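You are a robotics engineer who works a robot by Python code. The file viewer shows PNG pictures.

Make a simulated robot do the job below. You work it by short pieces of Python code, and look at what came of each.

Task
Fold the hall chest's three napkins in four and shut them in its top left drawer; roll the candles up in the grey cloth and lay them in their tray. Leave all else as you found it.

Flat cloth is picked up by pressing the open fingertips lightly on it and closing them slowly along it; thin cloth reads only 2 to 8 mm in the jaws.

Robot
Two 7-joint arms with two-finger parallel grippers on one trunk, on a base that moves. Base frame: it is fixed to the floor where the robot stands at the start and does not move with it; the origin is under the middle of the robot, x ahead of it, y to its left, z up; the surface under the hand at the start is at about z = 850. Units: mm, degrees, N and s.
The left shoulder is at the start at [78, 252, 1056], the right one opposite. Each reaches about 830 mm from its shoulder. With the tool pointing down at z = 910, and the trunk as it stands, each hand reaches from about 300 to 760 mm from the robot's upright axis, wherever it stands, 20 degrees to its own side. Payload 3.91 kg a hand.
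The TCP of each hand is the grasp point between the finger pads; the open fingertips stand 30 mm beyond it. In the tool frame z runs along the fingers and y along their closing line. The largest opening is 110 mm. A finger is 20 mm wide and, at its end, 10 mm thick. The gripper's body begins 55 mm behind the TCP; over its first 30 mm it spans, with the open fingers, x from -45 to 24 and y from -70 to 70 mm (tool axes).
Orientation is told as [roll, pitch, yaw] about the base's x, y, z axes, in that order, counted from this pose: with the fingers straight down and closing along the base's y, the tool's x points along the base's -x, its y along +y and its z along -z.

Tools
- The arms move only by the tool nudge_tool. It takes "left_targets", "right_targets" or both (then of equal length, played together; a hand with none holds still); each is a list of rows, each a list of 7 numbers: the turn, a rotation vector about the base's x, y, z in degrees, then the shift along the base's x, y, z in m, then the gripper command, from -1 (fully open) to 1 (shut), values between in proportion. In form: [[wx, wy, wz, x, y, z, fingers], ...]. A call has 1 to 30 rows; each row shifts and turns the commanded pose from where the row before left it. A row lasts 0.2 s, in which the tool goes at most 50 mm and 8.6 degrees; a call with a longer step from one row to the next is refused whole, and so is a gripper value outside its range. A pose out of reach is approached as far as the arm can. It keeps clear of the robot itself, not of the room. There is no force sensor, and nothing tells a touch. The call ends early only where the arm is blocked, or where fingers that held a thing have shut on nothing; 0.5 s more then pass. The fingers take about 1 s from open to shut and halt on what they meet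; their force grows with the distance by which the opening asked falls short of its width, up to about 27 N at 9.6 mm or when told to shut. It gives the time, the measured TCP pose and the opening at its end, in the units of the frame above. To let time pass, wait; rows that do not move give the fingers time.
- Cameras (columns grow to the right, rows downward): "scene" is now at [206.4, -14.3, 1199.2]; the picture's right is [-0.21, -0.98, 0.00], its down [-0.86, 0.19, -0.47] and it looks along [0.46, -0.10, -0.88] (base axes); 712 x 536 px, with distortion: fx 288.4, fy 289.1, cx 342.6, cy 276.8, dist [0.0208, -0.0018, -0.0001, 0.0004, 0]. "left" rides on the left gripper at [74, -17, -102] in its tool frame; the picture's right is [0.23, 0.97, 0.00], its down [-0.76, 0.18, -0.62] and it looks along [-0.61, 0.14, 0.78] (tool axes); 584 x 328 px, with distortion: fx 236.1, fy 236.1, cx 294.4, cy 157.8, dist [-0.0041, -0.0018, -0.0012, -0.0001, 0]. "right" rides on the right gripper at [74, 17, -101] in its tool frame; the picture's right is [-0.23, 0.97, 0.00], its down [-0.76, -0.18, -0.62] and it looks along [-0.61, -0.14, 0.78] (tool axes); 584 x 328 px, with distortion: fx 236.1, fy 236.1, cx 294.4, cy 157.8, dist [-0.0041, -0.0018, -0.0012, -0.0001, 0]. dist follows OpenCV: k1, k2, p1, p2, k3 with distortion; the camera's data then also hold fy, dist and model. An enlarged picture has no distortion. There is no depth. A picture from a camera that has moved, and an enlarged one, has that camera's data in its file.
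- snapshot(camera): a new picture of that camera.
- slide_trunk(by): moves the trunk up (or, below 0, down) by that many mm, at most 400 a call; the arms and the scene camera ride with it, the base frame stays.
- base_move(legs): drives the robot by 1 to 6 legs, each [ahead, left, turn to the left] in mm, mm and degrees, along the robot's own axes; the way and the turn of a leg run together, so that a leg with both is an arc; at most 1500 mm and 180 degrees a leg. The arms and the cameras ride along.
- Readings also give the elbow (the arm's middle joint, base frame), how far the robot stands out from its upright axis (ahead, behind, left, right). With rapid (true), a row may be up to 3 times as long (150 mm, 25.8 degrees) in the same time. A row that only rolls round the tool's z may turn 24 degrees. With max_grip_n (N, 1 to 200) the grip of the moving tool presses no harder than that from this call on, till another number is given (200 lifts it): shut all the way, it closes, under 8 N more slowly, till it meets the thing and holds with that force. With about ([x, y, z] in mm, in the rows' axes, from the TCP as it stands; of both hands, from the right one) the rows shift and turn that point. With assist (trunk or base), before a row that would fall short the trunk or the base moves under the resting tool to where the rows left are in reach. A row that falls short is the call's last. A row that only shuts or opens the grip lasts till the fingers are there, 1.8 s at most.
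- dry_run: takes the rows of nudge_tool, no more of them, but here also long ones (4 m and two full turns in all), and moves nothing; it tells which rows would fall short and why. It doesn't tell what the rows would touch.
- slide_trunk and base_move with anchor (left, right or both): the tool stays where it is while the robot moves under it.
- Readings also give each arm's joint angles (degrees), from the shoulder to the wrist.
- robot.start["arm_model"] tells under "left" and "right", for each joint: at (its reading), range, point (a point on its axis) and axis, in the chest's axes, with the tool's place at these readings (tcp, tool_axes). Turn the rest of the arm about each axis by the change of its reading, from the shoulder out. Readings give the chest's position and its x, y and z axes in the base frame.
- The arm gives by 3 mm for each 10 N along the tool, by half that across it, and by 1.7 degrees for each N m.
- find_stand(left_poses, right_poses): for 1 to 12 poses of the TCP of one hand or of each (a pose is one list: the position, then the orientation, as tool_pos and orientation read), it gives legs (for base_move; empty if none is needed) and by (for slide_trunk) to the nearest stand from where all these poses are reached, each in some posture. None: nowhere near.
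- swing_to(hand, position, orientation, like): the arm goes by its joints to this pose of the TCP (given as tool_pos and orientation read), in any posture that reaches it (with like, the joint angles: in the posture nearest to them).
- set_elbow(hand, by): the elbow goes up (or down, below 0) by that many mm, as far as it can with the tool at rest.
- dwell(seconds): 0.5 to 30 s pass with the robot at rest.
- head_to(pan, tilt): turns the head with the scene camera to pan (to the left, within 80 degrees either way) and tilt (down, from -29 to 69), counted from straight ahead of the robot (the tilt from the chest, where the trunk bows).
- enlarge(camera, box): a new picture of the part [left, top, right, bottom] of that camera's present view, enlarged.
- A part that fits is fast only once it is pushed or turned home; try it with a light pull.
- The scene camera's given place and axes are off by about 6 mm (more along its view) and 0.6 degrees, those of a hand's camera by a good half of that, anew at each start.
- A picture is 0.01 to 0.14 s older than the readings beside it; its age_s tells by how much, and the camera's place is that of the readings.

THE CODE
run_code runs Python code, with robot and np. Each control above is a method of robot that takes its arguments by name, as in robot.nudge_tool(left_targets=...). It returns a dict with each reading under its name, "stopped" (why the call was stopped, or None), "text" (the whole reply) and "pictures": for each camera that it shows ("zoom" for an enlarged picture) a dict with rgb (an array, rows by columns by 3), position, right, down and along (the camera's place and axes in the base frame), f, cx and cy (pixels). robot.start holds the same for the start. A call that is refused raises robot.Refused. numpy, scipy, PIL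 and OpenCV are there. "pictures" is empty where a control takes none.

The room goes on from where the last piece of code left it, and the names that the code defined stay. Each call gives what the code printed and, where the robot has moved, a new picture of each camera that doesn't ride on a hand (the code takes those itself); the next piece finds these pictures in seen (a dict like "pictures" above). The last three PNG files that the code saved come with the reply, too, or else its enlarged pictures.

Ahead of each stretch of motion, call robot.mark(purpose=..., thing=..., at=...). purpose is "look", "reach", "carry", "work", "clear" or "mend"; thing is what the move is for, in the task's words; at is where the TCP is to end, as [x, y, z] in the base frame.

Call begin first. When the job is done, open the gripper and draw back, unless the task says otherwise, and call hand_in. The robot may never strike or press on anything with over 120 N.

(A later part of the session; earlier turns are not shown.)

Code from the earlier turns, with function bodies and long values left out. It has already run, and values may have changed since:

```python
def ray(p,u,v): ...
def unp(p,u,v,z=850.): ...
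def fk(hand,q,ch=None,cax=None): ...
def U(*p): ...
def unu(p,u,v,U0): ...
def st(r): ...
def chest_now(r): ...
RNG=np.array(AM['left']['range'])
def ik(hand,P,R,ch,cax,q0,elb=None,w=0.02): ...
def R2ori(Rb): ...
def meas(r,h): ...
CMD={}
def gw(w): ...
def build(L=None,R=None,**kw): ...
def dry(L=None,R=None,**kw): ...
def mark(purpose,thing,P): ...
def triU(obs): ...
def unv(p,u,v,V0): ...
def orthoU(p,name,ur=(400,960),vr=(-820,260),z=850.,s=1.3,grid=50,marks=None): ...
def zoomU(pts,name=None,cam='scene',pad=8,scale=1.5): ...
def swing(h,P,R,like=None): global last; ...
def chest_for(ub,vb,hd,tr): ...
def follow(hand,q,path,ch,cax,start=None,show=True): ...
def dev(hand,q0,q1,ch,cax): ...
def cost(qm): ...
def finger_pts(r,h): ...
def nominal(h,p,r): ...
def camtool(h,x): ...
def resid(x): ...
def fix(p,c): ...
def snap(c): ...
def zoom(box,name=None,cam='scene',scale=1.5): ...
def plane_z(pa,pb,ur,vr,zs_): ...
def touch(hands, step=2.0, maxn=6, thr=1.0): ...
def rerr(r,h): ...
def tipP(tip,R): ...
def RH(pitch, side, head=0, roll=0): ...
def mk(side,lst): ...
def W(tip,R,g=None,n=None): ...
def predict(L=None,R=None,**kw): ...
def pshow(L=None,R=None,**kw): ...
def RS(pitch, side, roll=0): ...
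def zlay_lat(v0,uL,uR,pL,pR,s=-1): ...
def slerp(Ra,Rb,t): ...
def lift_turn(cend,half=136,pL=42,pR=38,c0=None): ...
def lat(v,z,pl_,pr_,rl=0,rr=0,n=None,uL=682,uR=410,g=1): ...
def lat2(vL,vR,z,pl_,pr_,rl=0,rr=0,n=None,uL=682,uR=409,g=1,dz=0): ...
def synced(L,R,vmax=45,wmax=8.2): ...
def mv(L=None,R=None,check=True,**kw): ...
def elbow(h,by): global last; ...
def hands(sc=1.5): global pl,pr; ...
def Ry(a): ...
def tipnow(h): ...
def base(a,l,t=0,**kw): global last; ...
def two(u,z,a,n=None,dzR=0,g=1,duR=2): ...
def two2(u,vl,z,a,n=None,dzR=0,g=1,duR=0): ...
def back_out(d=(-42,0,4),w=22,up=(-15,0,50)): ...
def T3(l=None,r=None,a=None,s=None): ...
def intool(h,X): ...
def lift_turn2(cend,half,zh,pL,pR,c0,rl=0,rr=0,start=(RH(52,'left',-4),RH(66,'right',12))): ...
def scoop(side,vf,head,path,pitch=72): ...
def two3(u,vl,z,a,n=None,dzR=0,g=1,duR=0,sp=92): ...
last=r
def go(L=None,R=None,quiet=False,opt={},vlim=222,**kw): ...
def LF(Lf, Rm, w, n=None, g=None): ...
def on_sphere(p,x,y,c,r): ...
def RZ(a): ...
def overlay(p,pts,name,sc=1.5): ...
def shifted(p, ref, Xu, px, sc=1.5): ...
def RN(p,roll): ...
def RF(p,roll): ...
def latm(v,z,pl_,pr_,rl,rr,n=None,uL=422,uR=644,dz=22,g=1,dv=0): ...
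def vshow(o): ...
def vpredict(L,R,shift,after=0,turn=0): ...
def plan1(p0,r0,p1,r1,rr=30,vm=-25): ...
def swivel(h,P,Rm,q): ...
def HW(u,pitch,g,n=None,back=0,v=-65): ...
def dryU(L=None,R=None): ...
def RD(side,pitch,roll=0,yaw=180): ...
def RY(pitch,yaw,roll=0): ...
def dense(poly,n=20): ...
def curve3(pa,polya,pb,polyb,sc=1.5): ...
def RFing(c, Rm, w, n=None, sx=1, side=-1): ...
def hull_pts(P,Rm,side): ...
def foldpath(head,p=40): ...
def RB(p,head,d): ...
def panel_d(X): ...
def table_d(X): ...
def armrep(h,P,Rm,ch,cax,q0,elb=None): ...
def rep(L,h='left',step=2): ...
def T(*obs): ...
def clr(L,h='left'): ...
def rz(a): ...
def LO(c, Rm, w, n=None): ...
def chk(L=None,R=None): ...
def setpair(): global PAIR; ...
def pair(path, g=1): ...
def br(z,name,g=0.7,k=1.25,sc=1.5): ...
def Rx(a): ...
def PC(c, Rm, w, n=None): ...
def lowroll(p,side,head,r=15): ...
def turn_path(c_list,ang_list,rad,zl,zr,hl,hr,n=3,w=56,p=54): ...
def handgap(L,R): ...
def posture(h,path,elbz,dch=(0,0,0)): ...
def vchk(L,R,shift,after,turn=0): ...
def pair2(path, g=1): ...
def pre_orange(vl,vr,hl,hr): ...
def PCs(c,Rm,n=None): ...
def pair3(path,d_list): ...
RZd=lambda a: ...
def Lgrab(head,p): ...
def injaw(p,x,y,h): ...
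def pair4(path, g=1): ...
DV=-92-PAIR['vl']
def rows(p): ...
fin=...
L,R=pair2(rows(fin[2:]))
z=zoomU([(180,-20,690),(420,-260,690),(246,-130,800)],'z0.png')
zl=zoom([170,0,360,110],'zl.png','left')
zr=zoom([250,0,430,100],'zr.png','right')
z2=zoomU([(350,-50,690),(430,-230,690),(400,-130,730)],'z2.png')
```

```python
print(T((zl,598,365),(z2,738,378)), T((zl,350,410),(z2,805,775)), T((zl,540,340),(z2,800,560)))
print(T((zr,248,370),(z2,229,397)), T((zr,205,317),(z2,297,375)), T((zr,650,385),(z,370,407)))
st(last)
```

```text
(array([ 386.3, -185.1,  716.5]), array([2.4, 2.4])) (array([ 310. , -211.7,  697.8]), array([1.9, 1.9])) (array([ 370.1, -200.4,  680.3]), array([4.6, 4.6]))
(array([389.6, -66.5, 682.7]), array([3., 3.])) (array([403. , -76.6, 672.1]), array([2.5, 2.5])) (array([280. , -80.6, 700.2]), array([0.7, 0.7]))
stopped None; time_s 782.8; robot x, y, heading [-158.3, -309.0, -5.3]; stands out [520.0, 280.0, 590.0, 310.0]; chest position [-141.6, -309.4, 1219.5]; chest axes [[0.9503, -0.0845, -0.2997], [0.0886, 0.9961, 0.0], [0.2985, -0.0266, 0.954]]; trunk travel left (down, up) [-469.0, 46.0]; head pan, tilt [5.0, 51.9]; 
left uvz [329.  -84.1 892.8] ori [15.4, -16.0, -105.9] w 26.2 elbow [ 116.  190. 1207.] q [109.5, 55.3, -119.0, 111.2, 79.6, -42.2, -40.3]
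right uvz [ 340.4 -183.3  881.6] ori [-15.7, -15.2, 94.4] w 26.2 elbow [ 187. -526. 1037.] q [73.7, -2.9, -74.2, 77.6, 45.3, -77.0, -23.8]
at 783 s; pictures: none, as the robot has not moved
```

```python
ps=snap('scene')
zd=zoom([60,340,350,440],'zd.png')
zt=zoomU([(740,-430,850),(930,-800,850),(740,-800,850),(930,-430,880)],'zt.png')
def PW(u,v,z,pitch,head,n=None,g=1): return W((u,v,z),RH(pitch,'right',head),g,n)
RLr=RH(30,'left',-20)
L=[W((350,-50,930),slerp(CMD['left']['R'],RLr,0.4),gw(26),3),W((380,-20,985),RLr,gw(26),3),W((385,-20,990),RLr,gw(26),3),W((385,-20,990),RLr,gw(26),2)]
R=[PW(270,-170,875,20,22,3,gw(15)),PW(165,-135,868,27,25,3),PW(140,-110,830,32,25,3),PW(152,-100,792,34,25,2)]
chk(L,R); print(handgap(L,R)); print(dryU(L,R))
R2=R+[PW(300,-100,786,46,22),PW(440,-100,780,58,20)]
L2=L+[L[-1][:3],L[-1][:3]]
chk(L2,R2); print(handgap(L2,R2)); print(dryU(L2,R2))
```

```text
left err 0.0 fore-panel 290 wrist-table/panel [228. 236.] hull panel 126.0 table 135.0 low v None | elbow v 200.0 226.0 end [  62.  224. 1247.] q2 58.0 q4 118.0 q6 -52.0 -44.0 q7 -53.0 -42.0
right err 0.0 fore-panel 184 wrist-table/panel [221. 145.] hull panel 78.0 table 120.0 low v None | elbow v -522.0 -445.0 end [ 132. -445. 1002.] q2 -17.0 q4 101.0 q6 -98.0 -82.0 q7 -22.0 -2.0
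[ 45.  66.  75.  95. 123. 154. 163. 174. 186. 191. 197.]
right hand would fall short: row 9, 10, 11 (row 9: the arm would meet the robot's body; short by 4.0 mm and 0.0 degrees; no clear posture reaches the last pose from here; it does with the base 71.0 mm ahead and 71.0 to the left; it does with the tool turned by [5.0, 13.0, 6.0] degrees about the base axes; with assist the robot looks for a place from which the rows are in reach)
left err 0.0 fore-panel 290 wrist-table/panel [228. 236.] hull panel 126.0 table 135.0 low v None | elbow v 200.0 226.0 end [  62.  224. 1247.] q2 58.0 q4 118.0 q6 -52.0 -44.0 q7 -53.0 -42.0
right err 8.7 fore-panel 101 wrist-table/panel [121.  70.] hull panel 0.0 table 38.0 low v (np.float64(-161.0), np.float64(-115.0), np.float64(764.0)) | elbow v -522.0 -430.0 end [ 134. -430. 1014.] q2 -20.0 q4 101.0 q6 -98.0 -44.0 q7 -22.0 -2.0
[ 45.  66.  75.  95. 123. 154. 163. 174. 186. 191. 197. 180. 168. 156. 137. 124. 116. 113. 116.]
right hand would fall short: row 9, 10, 11 (row 9: the arm would meet the robot's body; short by 4.0 mm and 0.0 degrees; the last pose is in reach with the trunk moved by -50.0 mm; with assist the robot looks for a place from which the rows are in reach)
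at 783 s; pictures: scene, zd.png, zt.png
```

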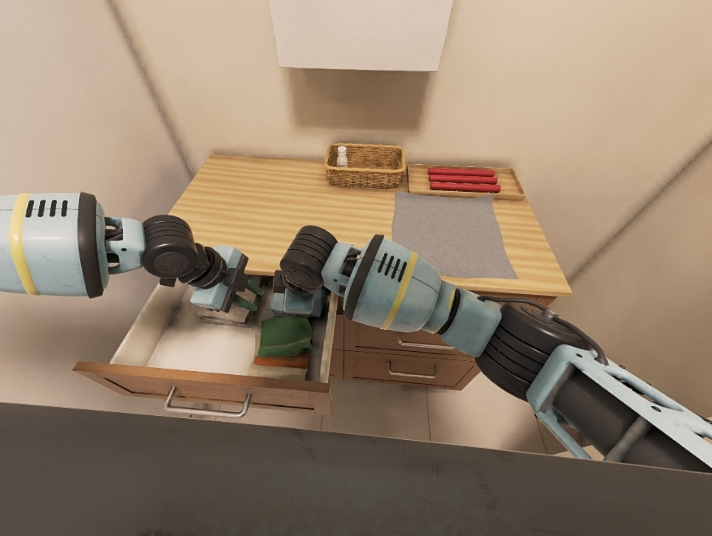

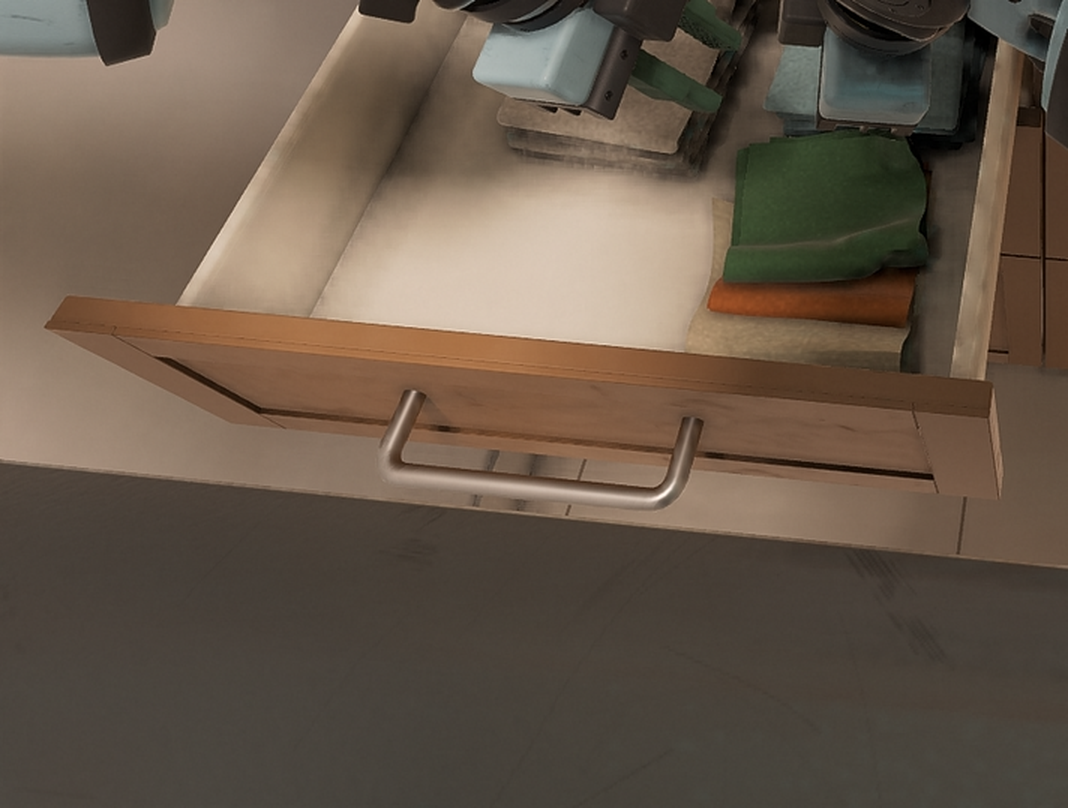

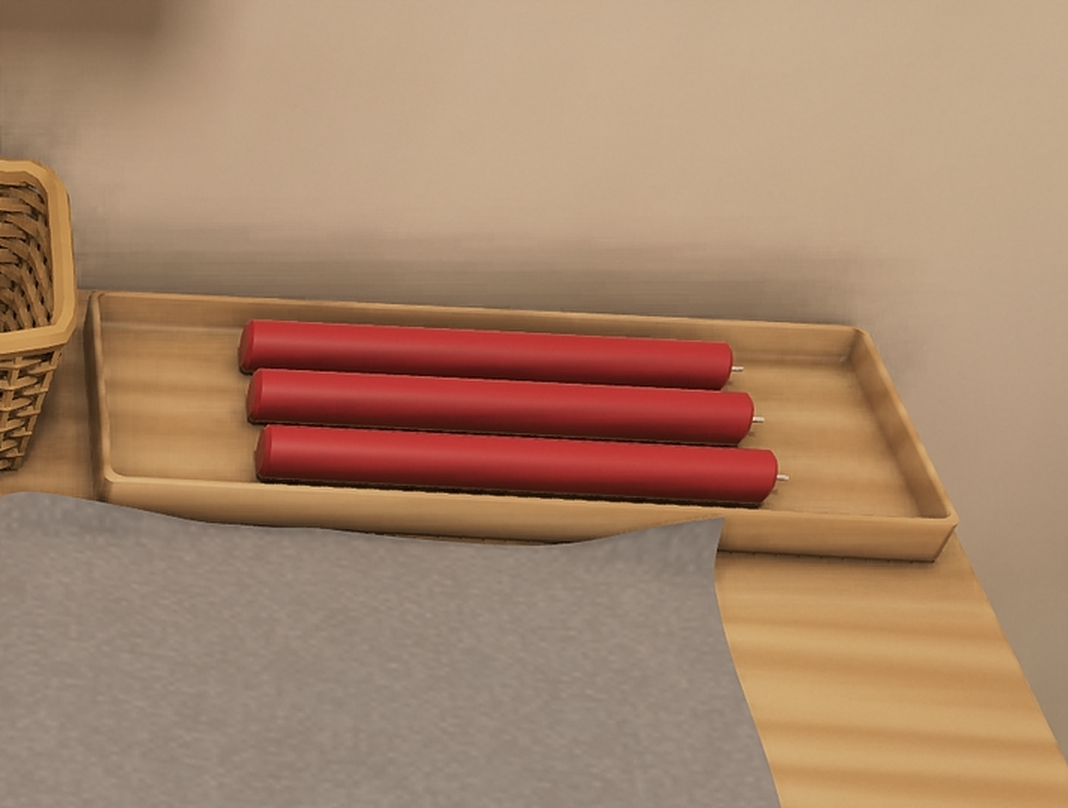

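```python
for nm,x,y in [('top back R',992,382),('top front R',990,416),('top back L',66,296),('top front L',46,326)]:
    print(nm,U(unp(zd,x/1.5,y/1.5,825)).round(1))
for nm,x,y in [('rail lower?',915,408),('post R',692,420),('post L',415,394),('bottom R',1000,497),('inner bottom R',935,478)]:
    print(nm,[unu(zd,x/1.5,y/1.5,u).round() for u in (170,178)])
for vv in (-130,-160,-190):
  for p0,h0 in [(24,25),(26,40),(22,10)]:
    R=[PW(270,-175,875,17,h0*0.5+9,3,gw(15)),PW(165,vv-10,866,p0-3,h0,3),PW(148,vv,830,p0,h0,3),PW(156,vv,790,p0+2,h0,2),PW(300,vv,787,44,(h0+20)/2),PW(442,vv,783,56,20)]
    o=predict(None,R)['right']; print(vv,p0,h0,'err',round(o['err'],1),'q6',o['Q'][:,5].min().round(),'q4',o['Q'][:,3].min().round(),dryU(None,R)[:150])
```

```text
top back R [ 191.7 -273.3  825. ]
top front R [ 175.  -274.3  825. ]
top back L [192.1 225.1 825. ]
top front L [175.7 225.  825. ]
rail lower? [array([ 170., -239.,  844.]), array([ 178., -235.,  816.])]
post R [array([ 170., -113.,  785.]), array([ 178., -103.,  754.])]
post L [array([170.,  41., 784.]), array([178.,  59., 753.])]
bottom R [array([ 170., -276.,  681.]), array([ 178., -274.,  645.])]
inner bottom R [array([ 170., -239.,  712.]), array([ 178., -235.,  677.])]
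-130 24 25 err 0.0 q6 -98.0 q4 48.0 every row is in reach
-130 26 40 err 0.0 q6 -91.0 q4 48.0 every row is in reach
-130 22 10 err 0.0 q6 -104.0 q4 48.0 right hand would fall short: row 8, 9 (row 8: the arm would meet the robot's body; short by 14.0 mm and 1.0 degrees; another posture of the arm reache
-160 24 25 err 0.0 q6 -99.0 q4 57.0 every row is in reach
-160 26 40 err 0.0 q6 -92.0 q4 57.0 every row is in reach
-160 22 10 err 0.0 q6 -105.0 q4 57.0 every row is in reach
-190 24 25 err 0.0 q6 -100.0 q4 64.0 every row is in reach
-190 26 40 err 0.0 q6 -93.0 q4 64.0 every row is in reach
-190 22 10 err 0.0 q6 -107.0 q4 64.0 every row is in reach
at 783 s; pictures: scene
```

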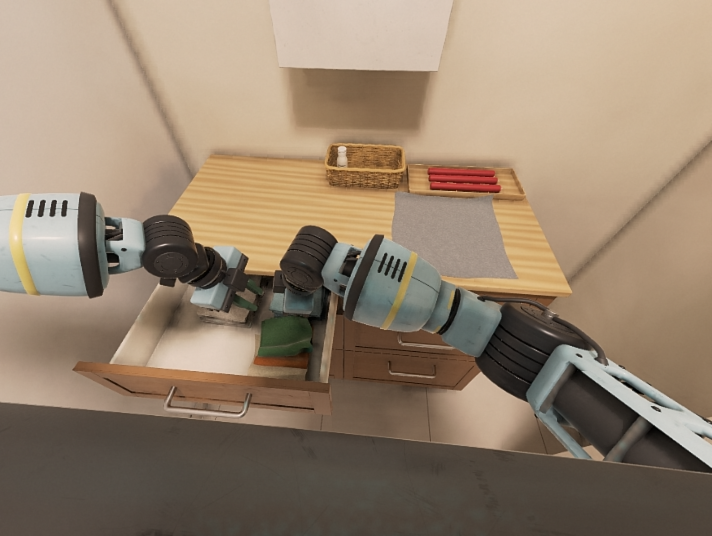

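```python
RLr=RH(30,'left',-30)
vv=-145
L=[W((375,-75,920),slerp(CMD['left']['R'],RLr,0.4),gw(26),3),W((430,-70,955),RLr,gw(26),3),W((460,-70,960),RLr,gw(26),3),W((460,-70,960),RLr,gw(26),2)]
R=[PW(270,-175,875,18,24,3,gw(15)),PW(165,vv-10,866,23,30,3),PW(146,vv,830,26,30,3),PW(156,vv,784,28,30,2)]
chk(L,R); print(handgap(L,R)); print(dryU(L,R))
R2=R+[PW(300,vv,783,44,25),PW(442,vv,780,56,20)]
L2=L+[L[-1][:3],L[-1][:3]]
chk(L2,R2); print(handgap(L2,R2)); print(dryU(L2,R2))
```

```text
left err 0.0 fore-panel 289 wrist-table/panel [220. 237.] hull panel 128.0 table 130.0 low v None | elbow v 171.0 195.0 end [ 136.  171. 1242.] q2 50.0 q4 111.0 q6 -46.0 -43.0 q7 -69.0 -44.0
right err 0.0 fore-panel 177 wrist-table/panel [220. 132.] hull panel 68.0 table 119.0 low v None | elbow v -523.0 -486.0 end [ 149. -494.  996.] q2 -10.0 q4 104.0 q6 -96.0 -82.0 q7 -24.0 -9.0
[ 41.  53.  62.  90. 128. 171. 187. 204. 222. 228. 235.]
every row is in reach
left err 0.0 fore-panel 289 wrist-table/panel [220. 237.] hull panel 128.0 table 130.0 low v None | elbow v 171.0 195.0 end [ 136.  171. 1242.] q2 50.0 q4 111.0 q6 -46.0 -43.0 q7 -69.0 -44.0
right err 0.0 fore-panel 109 wrist-table/panel [114.  74.] hull panel 0.0 table 38.0 low v (np.float64(-208.0), np.float64(-160.0), np.float64(768.0)) | elbow v -523.0 -470.0 end [ 163. -470. 1025.] q2 -13.0 q4 104.0 q6 -96.0 -49.0 q7 -24.0 -2.0
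[ 41.  53.  62.  90. 128. 171. 187. 204. 222. 228. 235. 215. 197. 181. 168. 154. 134. 117. 105.]
every row is in reach
at 783 s; pictures: scene
```

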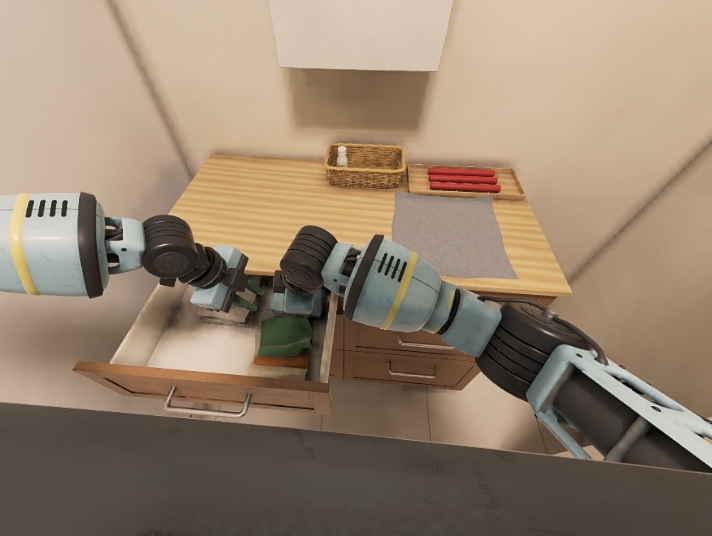

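```python
mark('reach','top left drawer',(156,vv,784))
r=mv(L,R,vlim=230)
hands()
z=zoomU([(120,-20,760),(420,-280,690),(120,-280,850)],'z0.png')
```

```text
left t 785.4 at [446.5 -64.  985.9] err [-0.5 -1.5 -0.1] rot err [ 0.1 -0.1 -0.3] w 26.2 elbow [ 137.  170. 1243.] q [ 118.   50. -115.   98.   84.  -43.  -69.]
right t 785.4 at [ 145.3 -152.9  810.4] err [ 1.5 -0.9 -0.1] rot err [-0.2 -0.2  0. ] w 0.0 elbow [ 150. -494.  996.] q [  67.   -8. -102.   96.   22.  -86.  -10.]
at 785 s; pictures: scene, l0.png, r0.png, z0.png
```

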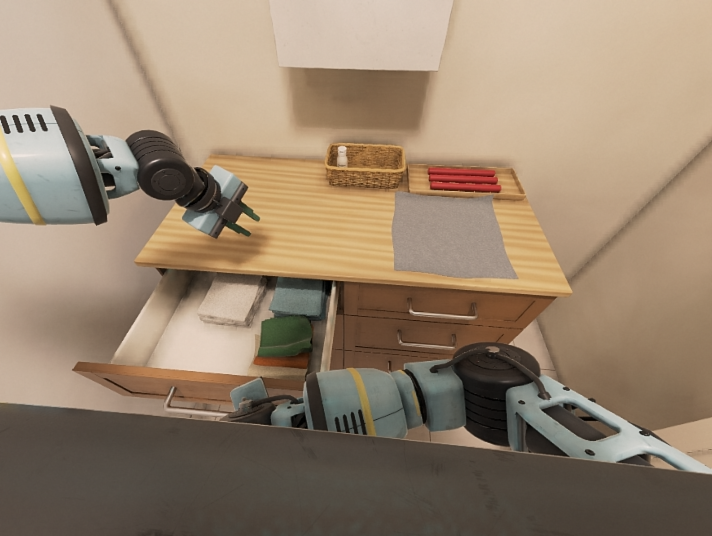

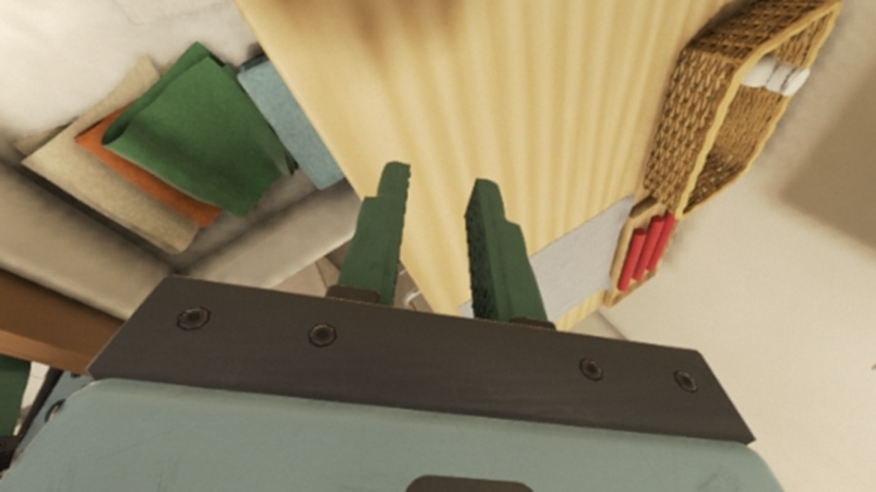

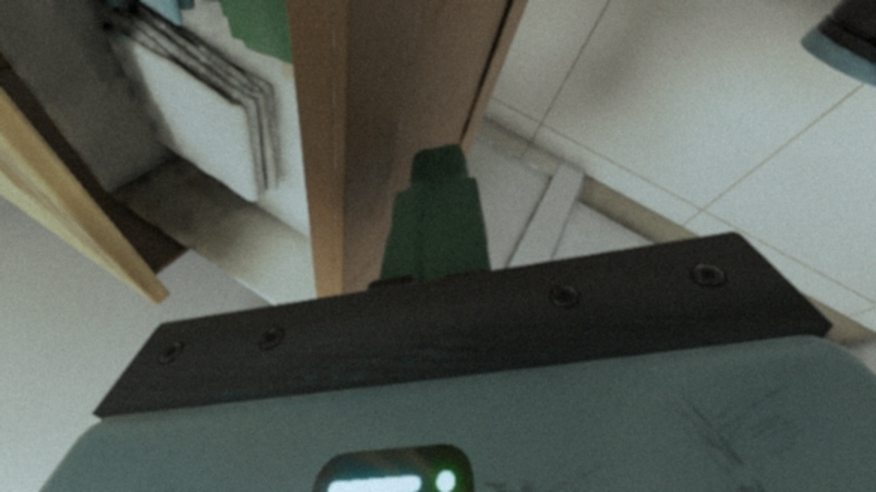

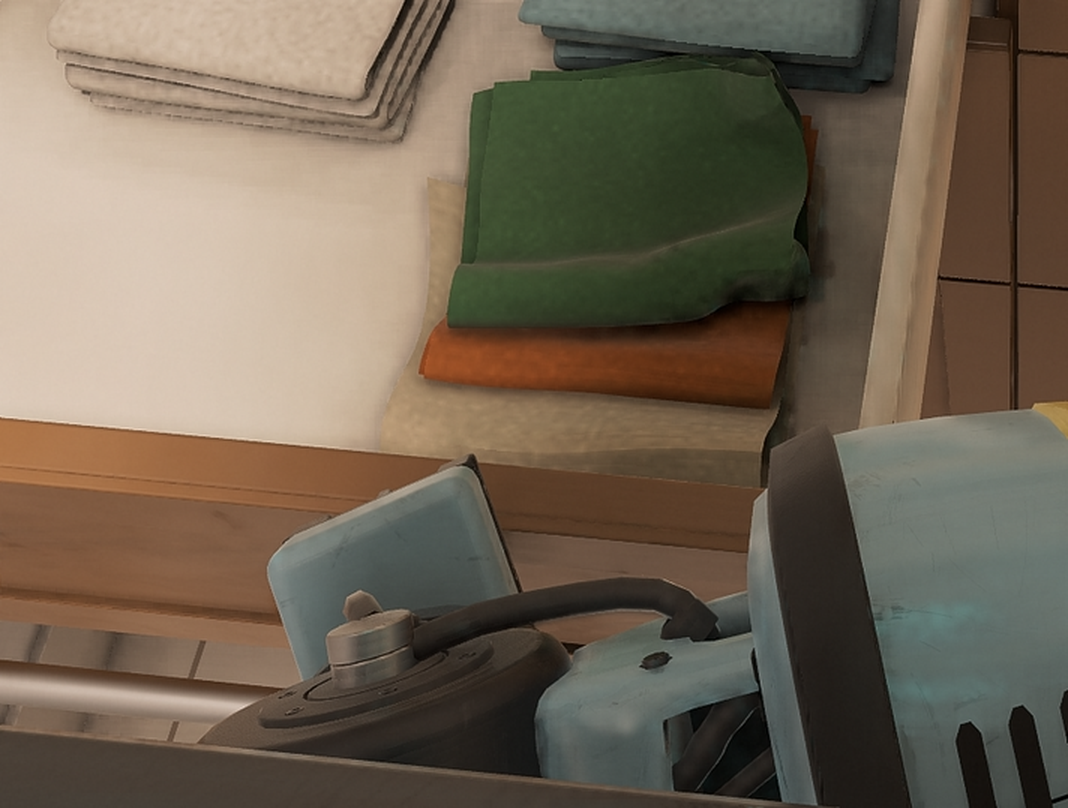

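```python
R=[PW(172,vv,784,29,30,2),PW(300,vv,783,44,25,9),PW(410,vv,781,54,21,8),PW(424,vv,780,55,20,2)]
mark('work','top left drawer',(442,vv,780))
r=mv(None,R)
hands()
z=zoomU([(400,-20,700),(450,-400,700),(400,-400,850),(400,-20,850)],'z0.png')
```

```text
right t 790.2 at [ 396.4 -152.7  797.4] err [-4.5  0.7  0.2] rot err [-0.1  0.2  0.3] w 0.0 elbow [ 164. -479. 1022.] q [  71.  -11. -100.   58.    0.  -52.   -2.]
at 790 s; pictures: scene, l0.png, r0.png, z0.png
```

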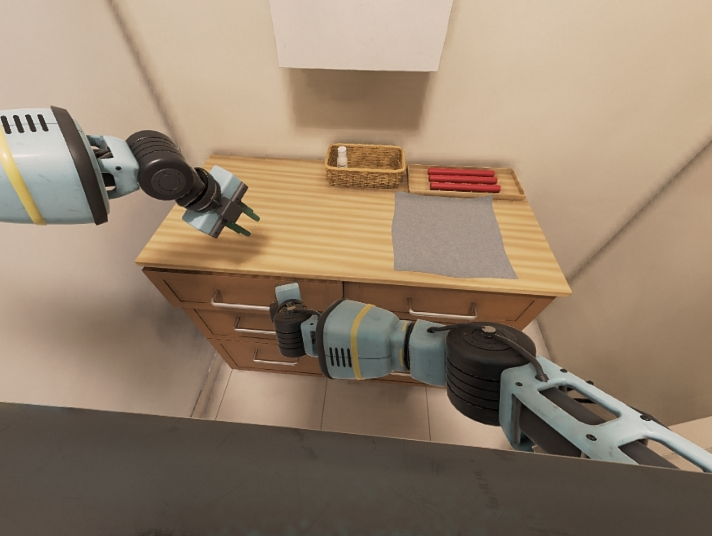

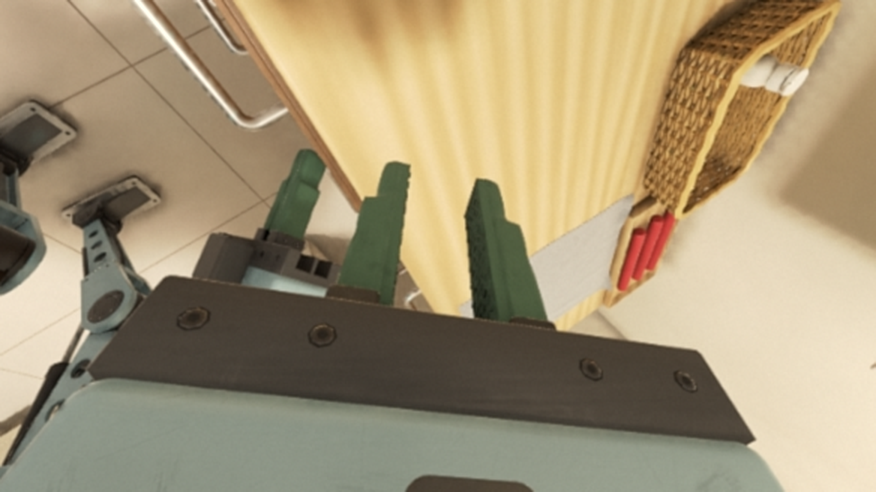

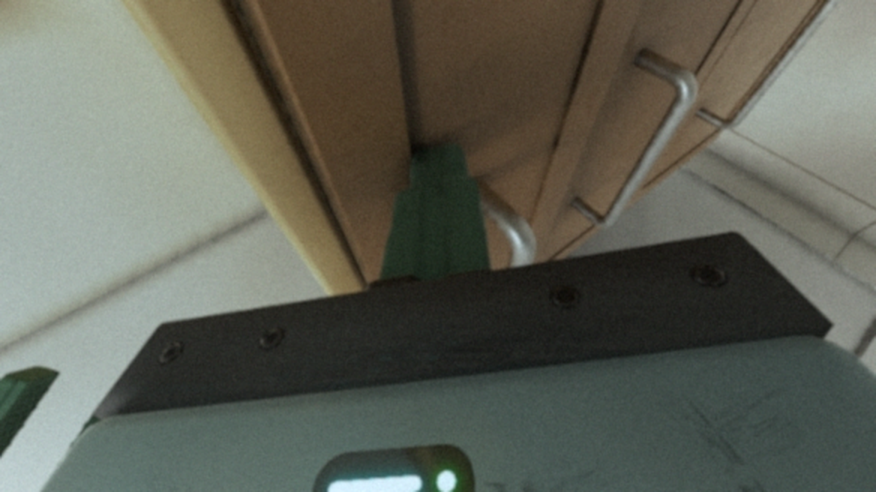

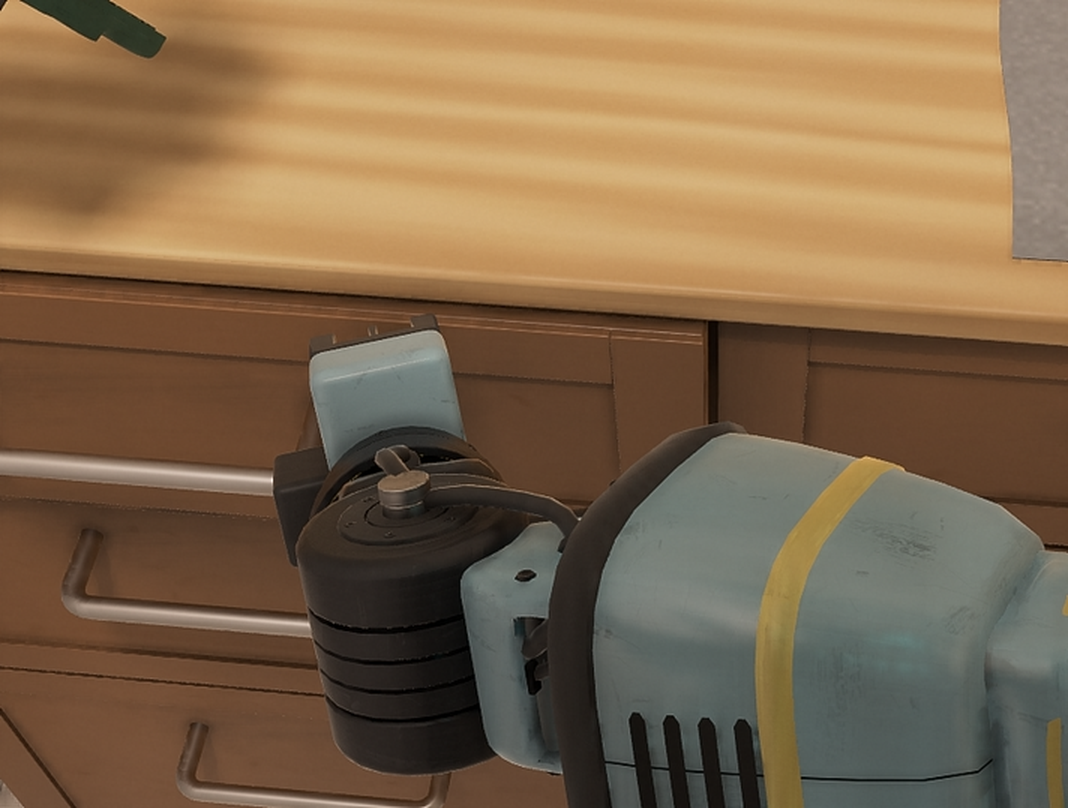

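```python
a=U(unp(z,612/1.5,383/1.5,788)); b=U(unp(z,808/1.5,363/1.5,788)); print(a.round(1),b.round(1))
rem=b[0]-a[0]; print('remaining',rem)
u0=424
for i,du in enumerate([rem-3,4,3,3]):
    u0+=du
    r=go(None,[PW(u0,vv,780,55,20,3 if i==0 else 1)],quiet=True)
    P,_=meas(r,'right'); lag=(CMD['right']['P']-P)[0]; print(round(u0,1),'tcp u',P[0].round(1),'lag',lag.round(1))
    if lag>7.0: break
hands()
z=zoomU([(400,-20,700),(450,-400,700),(400,-400,850),(400,-20,850)],'z0.png')
```

```text
[ 427.7 -235.2  788. ] [ 445.6 -317.4  788. ]
remaining 17.954007380694918
439.0 tcp u 411.7 lag 4.2
443.0 tcp u 415.4 lag 4.4
446.0 tcp u 415.6 lag 7.2
at 792 s; pictures: scene, l0.png, r0.png, z0.png
```

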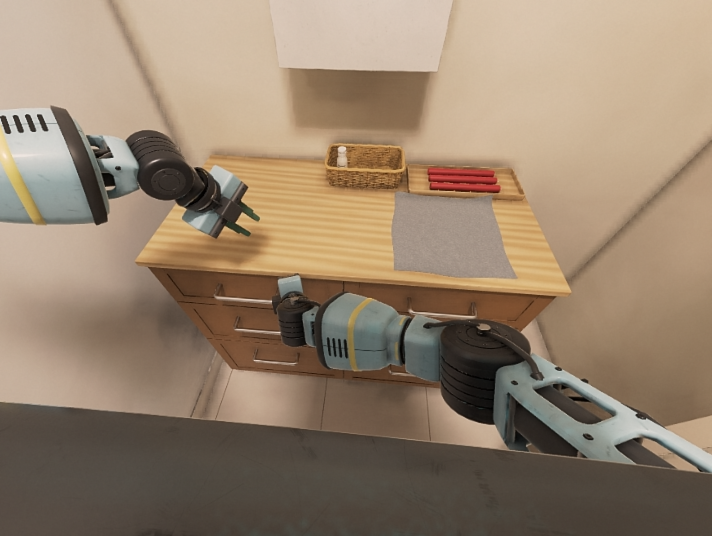

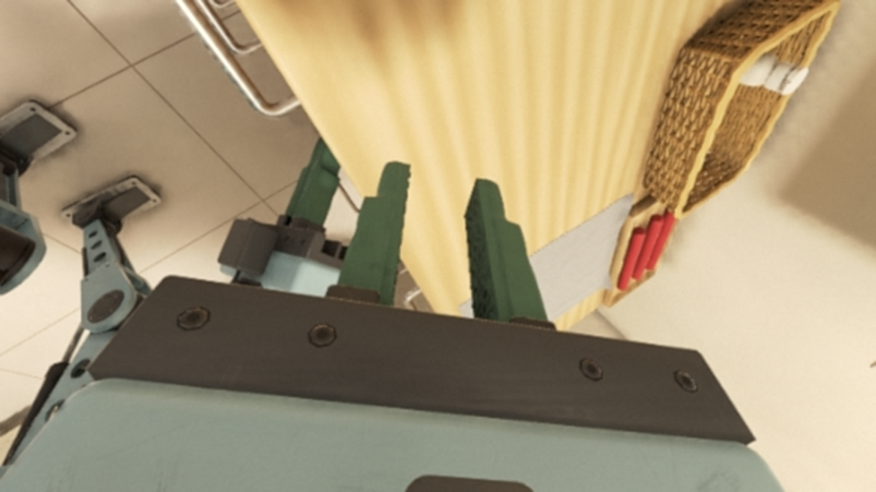

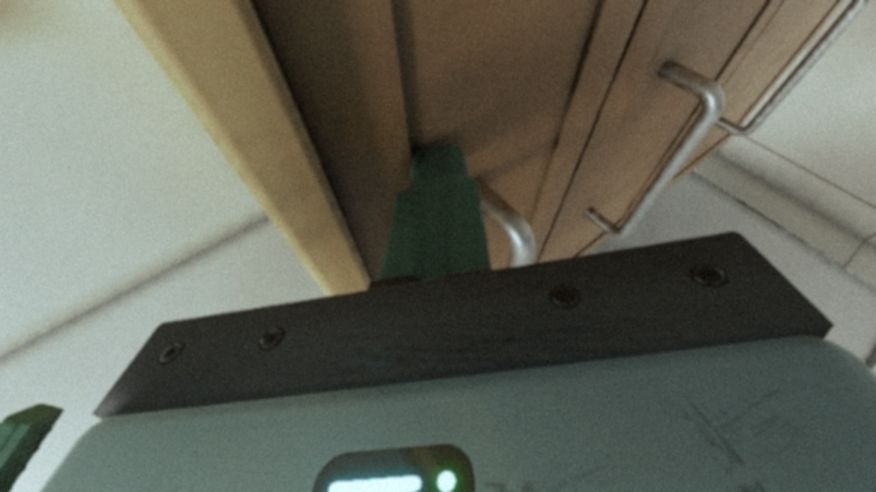

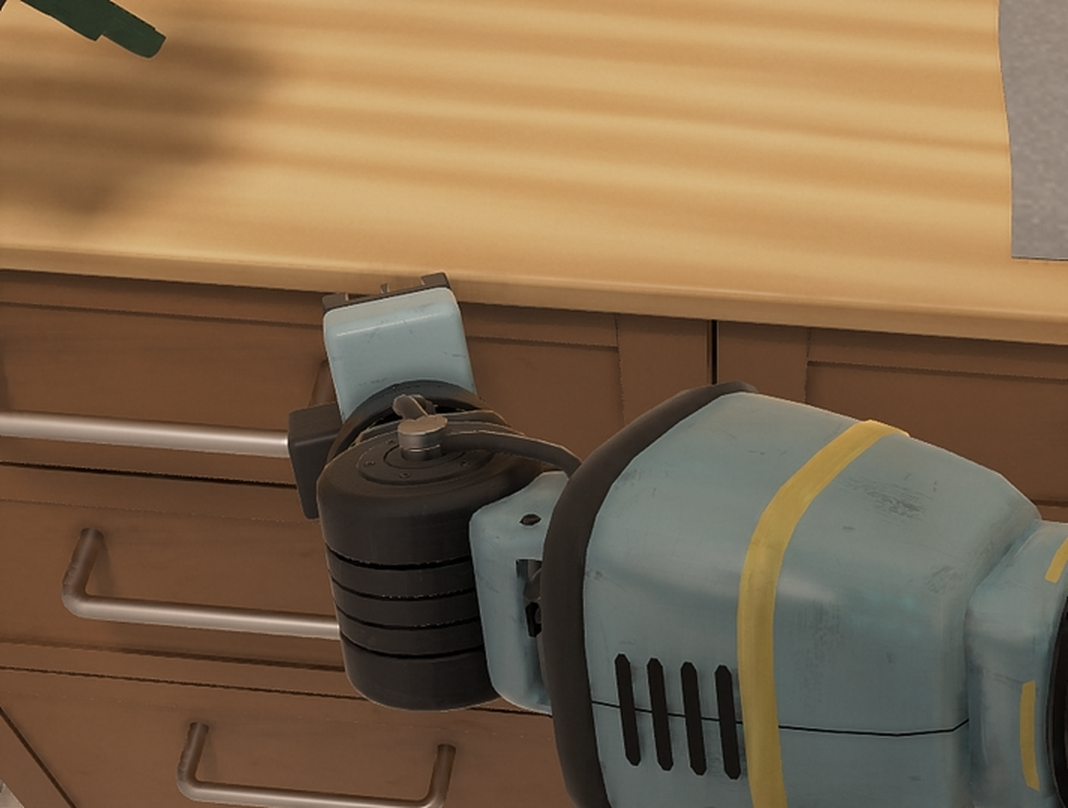

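```python
a=U(unp(z,619/1.5,347/1.5,788)); b=U(unp(z,808/1.5,363/1.5,788)); print(a.round(1),b.round(1))
ps=snap('scene')
print('room corner',[unu(ps,x,y,940).round() for x,y in [(712,140),(640,208),(572,275)]])
zc=zoomU([(440,-370,850),(790,-370,850),(440,-720,850),(790,-720,850)],'zc.png')
zw=zoom([500,280,712,480],'zw.png')
orthoU(zc,'oc.png',ur=(420,800),vr=(-740,-360),z=849.5,s=2.4,grid=50)
```

```text
[ 446.5 -236.   788. ] [ 445.3 -317.6  788. ]
room corner [array([  940., -1294.,   953.]), array([  940., -1288.,   712.]), array([  940., -1289.,   332.])]
at 792 s; pictures: zc.png, zw.png, oc.png
```

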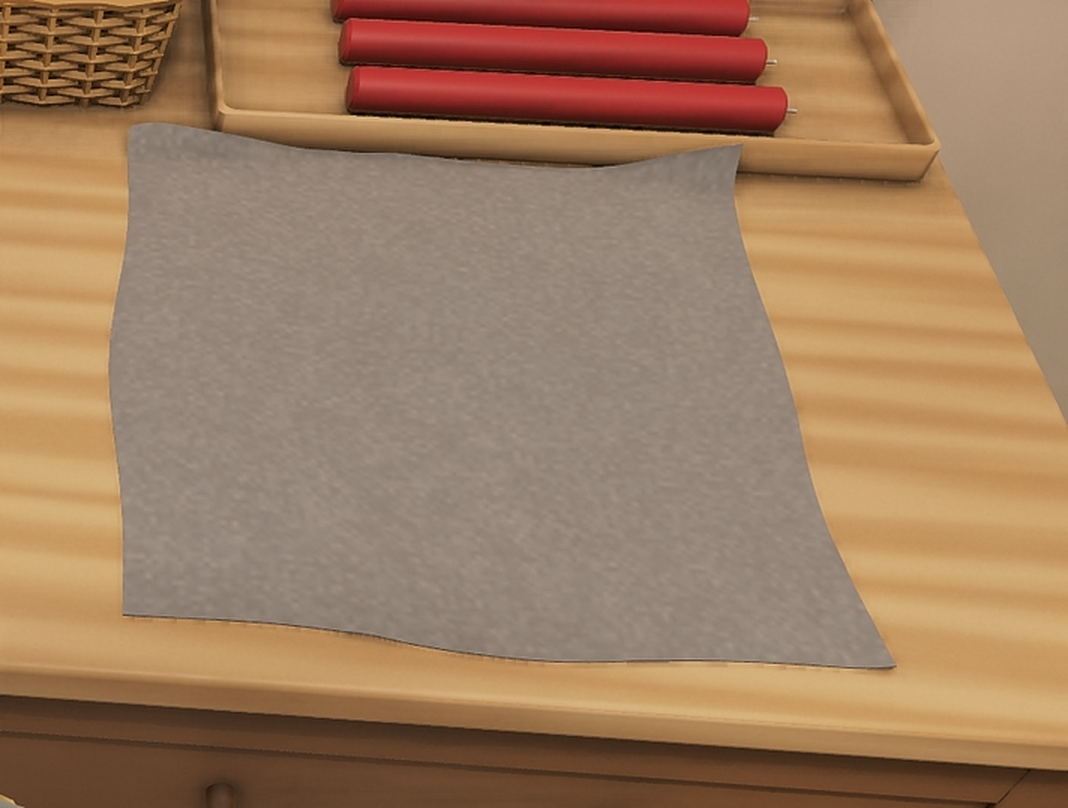

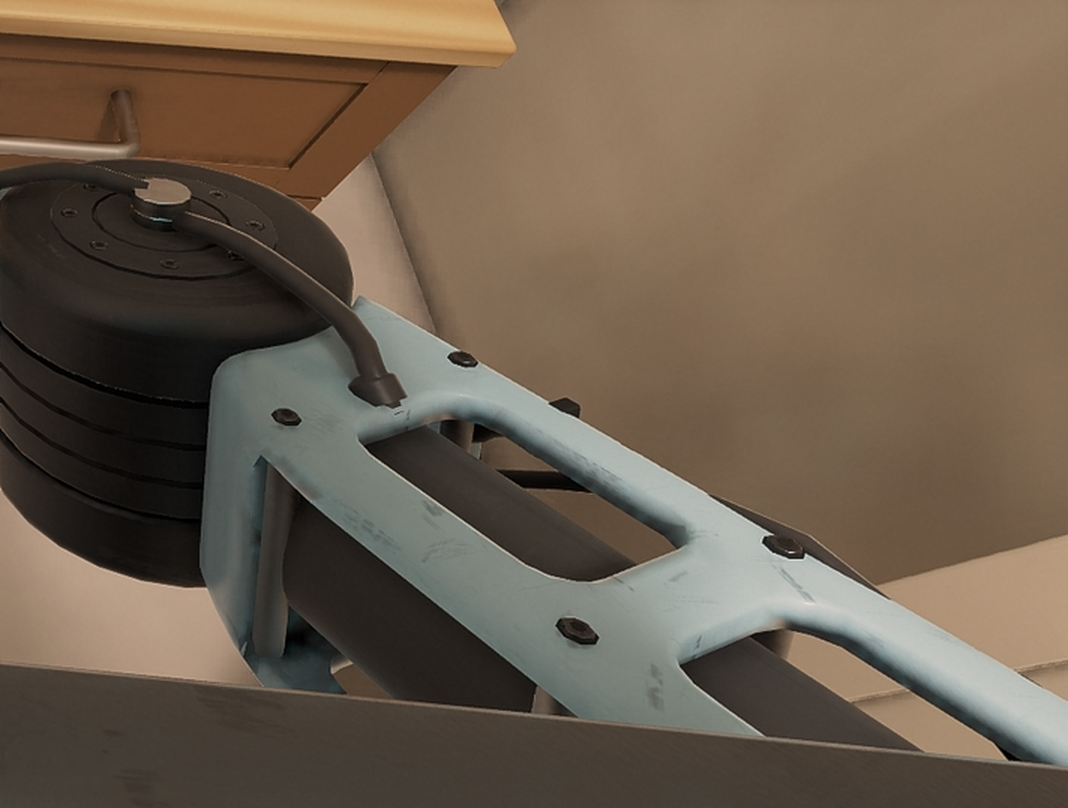

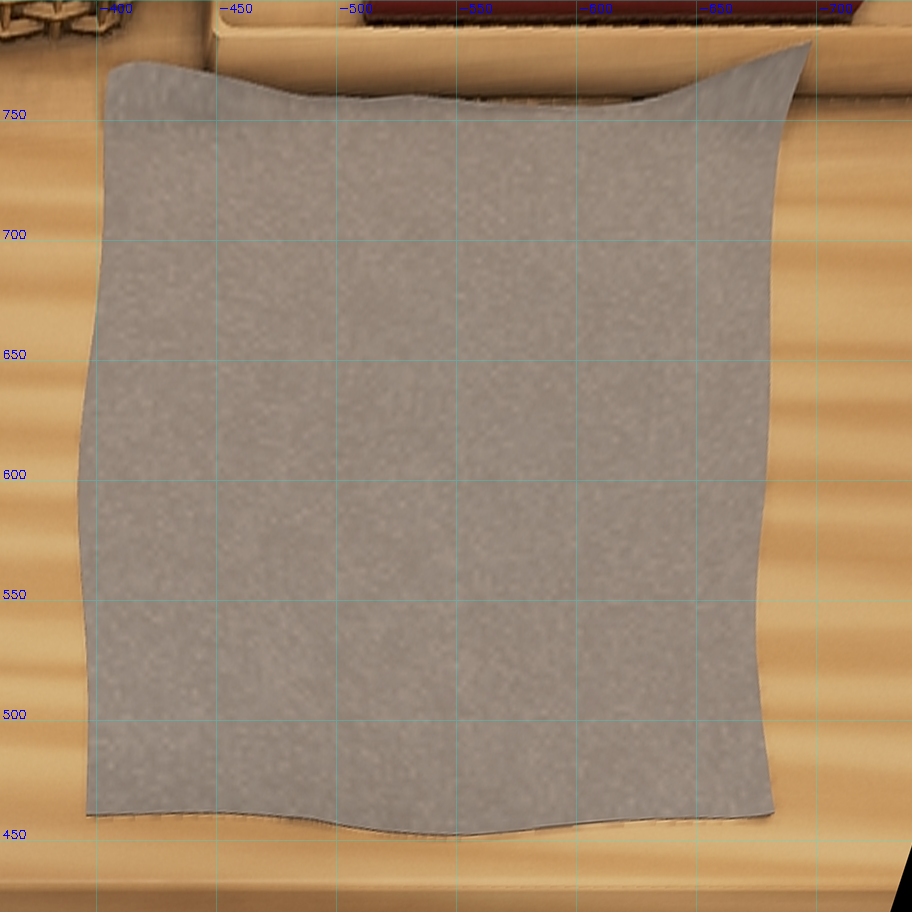

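```python
def axis_from(p,top,bot,zc):
    a=U(ray(p,top[0]/1.5,top[1]/1.5)); b=U(ray(p,bot[0]/1.5,bot[1]/1.5)); a/=np.linalg.norm(a); b/=np.linalg.norm(b); o=U(p['position'])
    a2=a[[0,2]]/np.linalg.norm(a[[0,2]]); b2=b[[0,2]]/np.linalg.norm(b[[0,2]]); m=a2+b2; m/=np.linalg.norm(m)
    t=(zc-o[2])/m[1]; return (o[0]+m[0]*t).round(1), (2*t*np.sin(np.arccos(a2@b2)/2)).round(1)
zt2=zoomU([(780,-500,860),(890,-620,870),(780,-620,860),(890,-500,870)],'zt2.png',pad=4)
zt3=zoomU([(780,-640,860),(915,-790,870),(760,-790,850),(915,-640,870)],'zt3.png',pad=4)
for nm,x,y in [('nL',103,478),('nR',957,518),('fL',90,291),('fR',862,326)]:
    print(nm,[U(unp(zt,x/1.5,y/1.5,zz)).round() for zz in (865,870)])
print('base',[U(unp(zt,x/1.5,y/1.5,848.4)).round() for x,y in [(935,561),(105,502)]])
for nm,l,r_ in [('near',(262,452),(773,476)),('mid',(253,396),(750,419)),('far',(245,347),(729,366))]:
    print(nm,U(unp(zt,l[0]/1.5,l[1]/1.5,863)).round(1),U(unp(zt,r_[0]/1.5,r_[1]/1.5,863)).round(1))
print(axis_from(zt,(500,436),(500,490),863),axis_from(zt,(500,379),(500,431),863),axis_from(zt,(500,331),(500,378),863))
```

```text
nL [array([ 763., -444.,  865.]), array([ 756., -443.,  870.])]
nR [array([ 767., -778.,  865.]), array([ 760., -774.,  870.])]
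fL [array([ 901., -445.,  865.]), array([ 893., -444.,  870.])]
fR [array([ 904., -777.,  865.]), array([ 895., -773.,  870.])]
base [array([ 762., -776.,  848.]), array([ 771., -448.,  848.])]
near [ 790.  -509.9  863. ] [ 792.1 -714.   863. ]
mid [ 829.8 -510.   863. ] [ 831.7 -714.   863. ]
far [ 866.4 -509.9  863. ] [ 870.5 -714.3  863. ]
(np.float64(791.1), np.float64(20.8)) (np.float64(832.4), np.float64(20.5)) (np.float64(870.5), np.float64(18.8))
at 792 s; pictures: zt2.png, zt3.png
```

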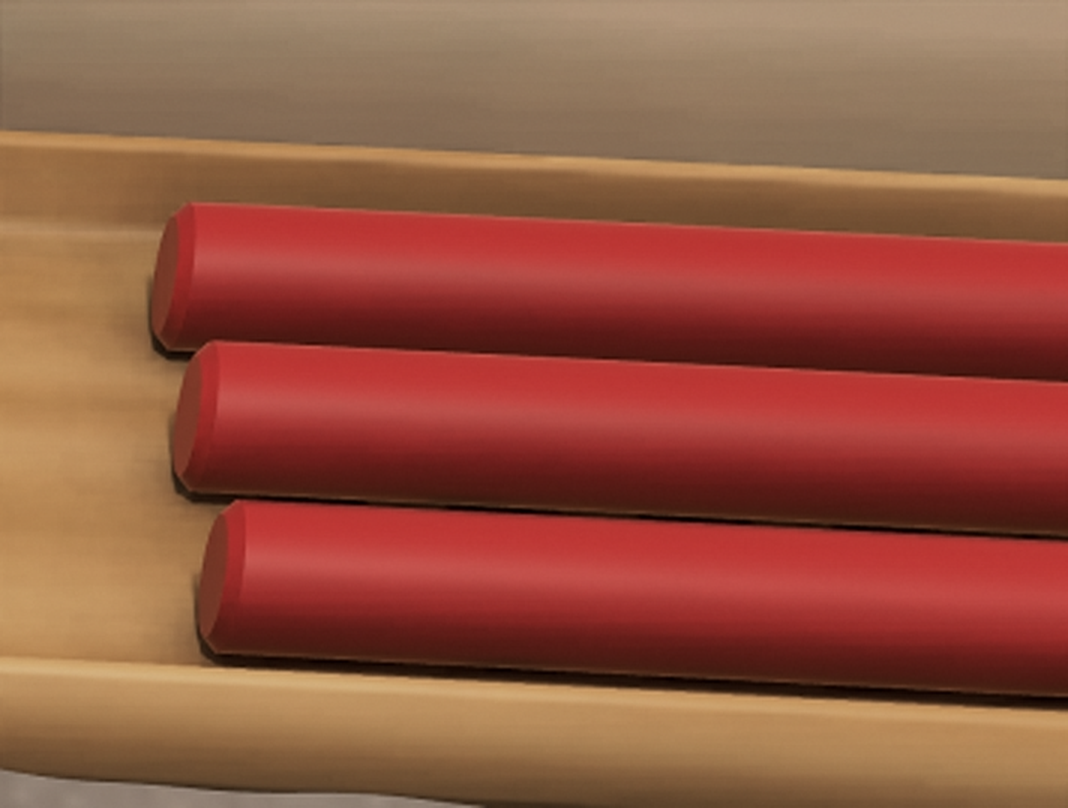

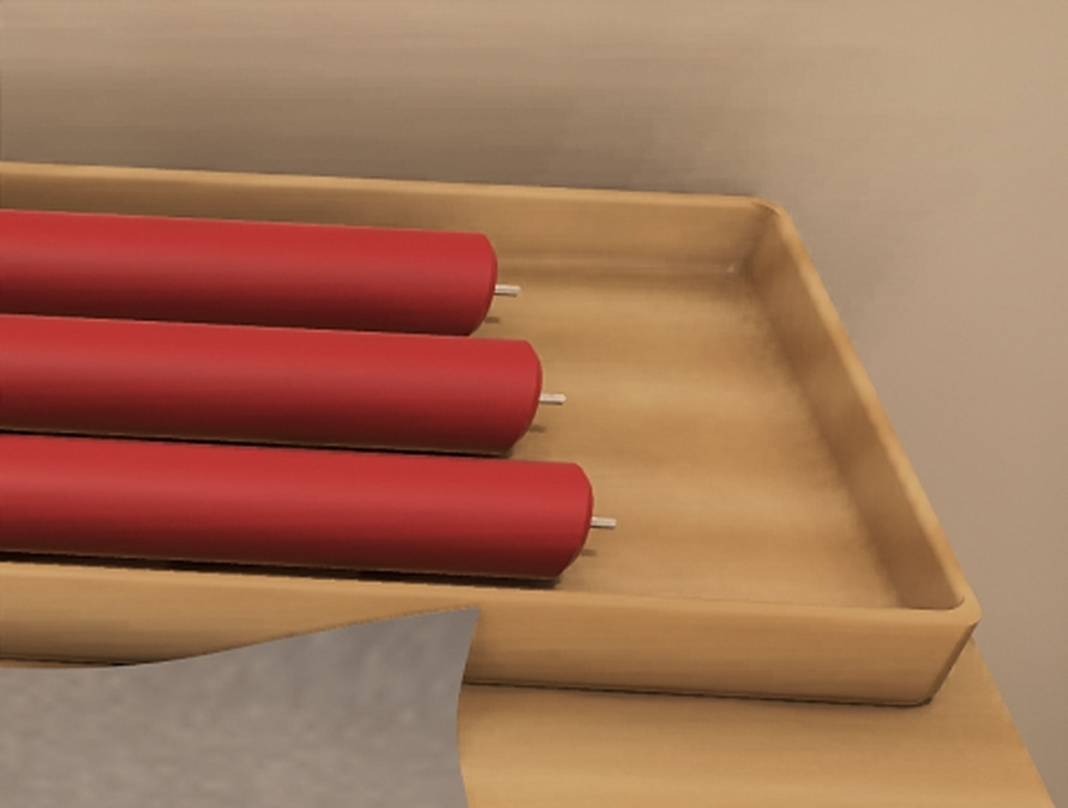

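```python
ch,cax=chest_now(last); c0=U([*last['robot x, y, heading'][:2],0]); print(c0,ch)
for h in ('left','right'):
    pts,_=fk(h,np.array(last[h+'_joint angles'],float),ch,cax); print(h,np.round(pts).tolist())
print(RNG)
o=U(ps['position']); print('cam',o)
for x,y in [(878,583),(1067,536)]:
    d=U(ray(zw,x/1.5,y/1.5)); print('wardrobe bearing',[(o+d*(vv_-o[1])/d[1]).round() for vv_ in (-800,-850,-900)])
def reach(h,tip,Rm,bs,dz=0,q0=None):
    sh=np.array([bs[0]-c0[0],bs[1]-c0[1],dz]); q0=np.array(q0 if q0 is not None else ([100,30,-110,70,90,-60,-60] if h=='left' else [80,15,-80,70,60,-70,-30]),float)
    q,e,pts=ik(h,tipP(tip,Rm),Rm,ch+sh,cax,q0); return 'err %.0f q %s E %s d %.0f'%(e,q.round().astype(int).tolist(),pts[3].round().astype(int).tolist(),np.linalg.norm(pts[5]-pts[1]))
for bs in [(100,-400)]:
    for nm,h,tip,Rm in [('pair','right',(809,-612,855),RH(3,'right')),('far','right',(867,-612,856),RH(10,'right')),('lay','right',(627,-428,853),RH(0,'right')),('flapR','right',(705,-508,849),RH(0,'right')),('flapL','left',(705,-348,849),RH(0,'left')),('tailR','right',(458,-508,849),RH(0,'right')),('tailL','left',(458,-348,849),RH(0,'left')),('topR','right',(610,-508,1020),RH(10,'right')),('topL','left',(610,-348,1020),RH(10,'left')),('tray','right',(828,-609,872),RH(40,'right'))]:
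        print(bs,nm,reach(h,tip,Rm,bs))
```

```text
[-129.18028067 -322.31043279    0.        ] [-114.76794855 -321.77687609 1220.3       ]
left [[-96.0, -140.0, 1214.0], [-97.0, -70.0, 1214.0], [-34.0, 7.0, 1226.0], [134.0, 170.0, 1244.0], [222.0, 124.0, 1216.0], [363.0, -16.0, 1152.0], [387.0, -30.0, 1104.0], [445.0, -64.0, 987.0]]
right [[-95.0, -504.0, 1214.0], [-95.0, -574.0, 1214.0], [-15.0, -551.0, 1158.0], [162.0, -470.0, 1027.0], [213.0, -394.0, 980.0], [271.0, -207.0, 908.0], [313.0, -191.0, 876.0], [416.0, -153.0, 798.0]]
[[ -66.  170.]
 [ -23.  147.]
 [-147.  147.]
 [   2.  144.]
 [-164.  164.]
 [-115.  115.]
 [-172.  172.]]
cam [  12.09551871 -314.42700016 1383.        ]
wardrobe bearing [array([ 158., -800.,  882.]), array([ 173., -850.,  831.]), array([ 188., -900.,  779.])]
wardrobe bearing [array([ 158., -800.,  956.]), array([ 173., -850.,  912.]), array([ 188., -900.,  868.])]
(100, -400) pair err 27 q [92, 1, -57, 11, 55, -73, -82] E [460, -632, 1143] d 643
(100, -400) far err 51 q [93, 2, -75, 11, 70, -60, -80] E [460, -633, 1141] d 643
(100, -400) lay err 0 q [86, 10, -81, 70, 69, -87, -31] E [447, -677, 1098] d 559
(100, -400) flapR err 0 q [88, 10, -78, 50, 70, -84, -51] E [451, -678, 1110] d 606
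(100, -400) flapL err 0 q [95, -1, -97, 39, 88, -76, -50] E [457, -179, 1142] d 624
(100, -400) tailR err 0 q [79, 34, -86, 118, 64, -91, -7] E [396, -810, 1079] d 383
(100, -400) tailL err 0 q [101, 21, -109, 112, 76, -72, 4] E [451, -56, 1169] d 409
(100, -400) topR err 0 q [98, 28, -74, 99, 74, -99, -22] E [440, -779, 1171] d 461
(100, -400) topL err 0 q [119, 19, -102, 93, 91, -78, -16] E [451, -67, 1277] d 483
(100, -400) tray err 0 q [83, 25, -75, 62, 40, -52, -43] E [424, -763, 1090] d 580
at 792 s; pictures: none, as the robot has not moved
```

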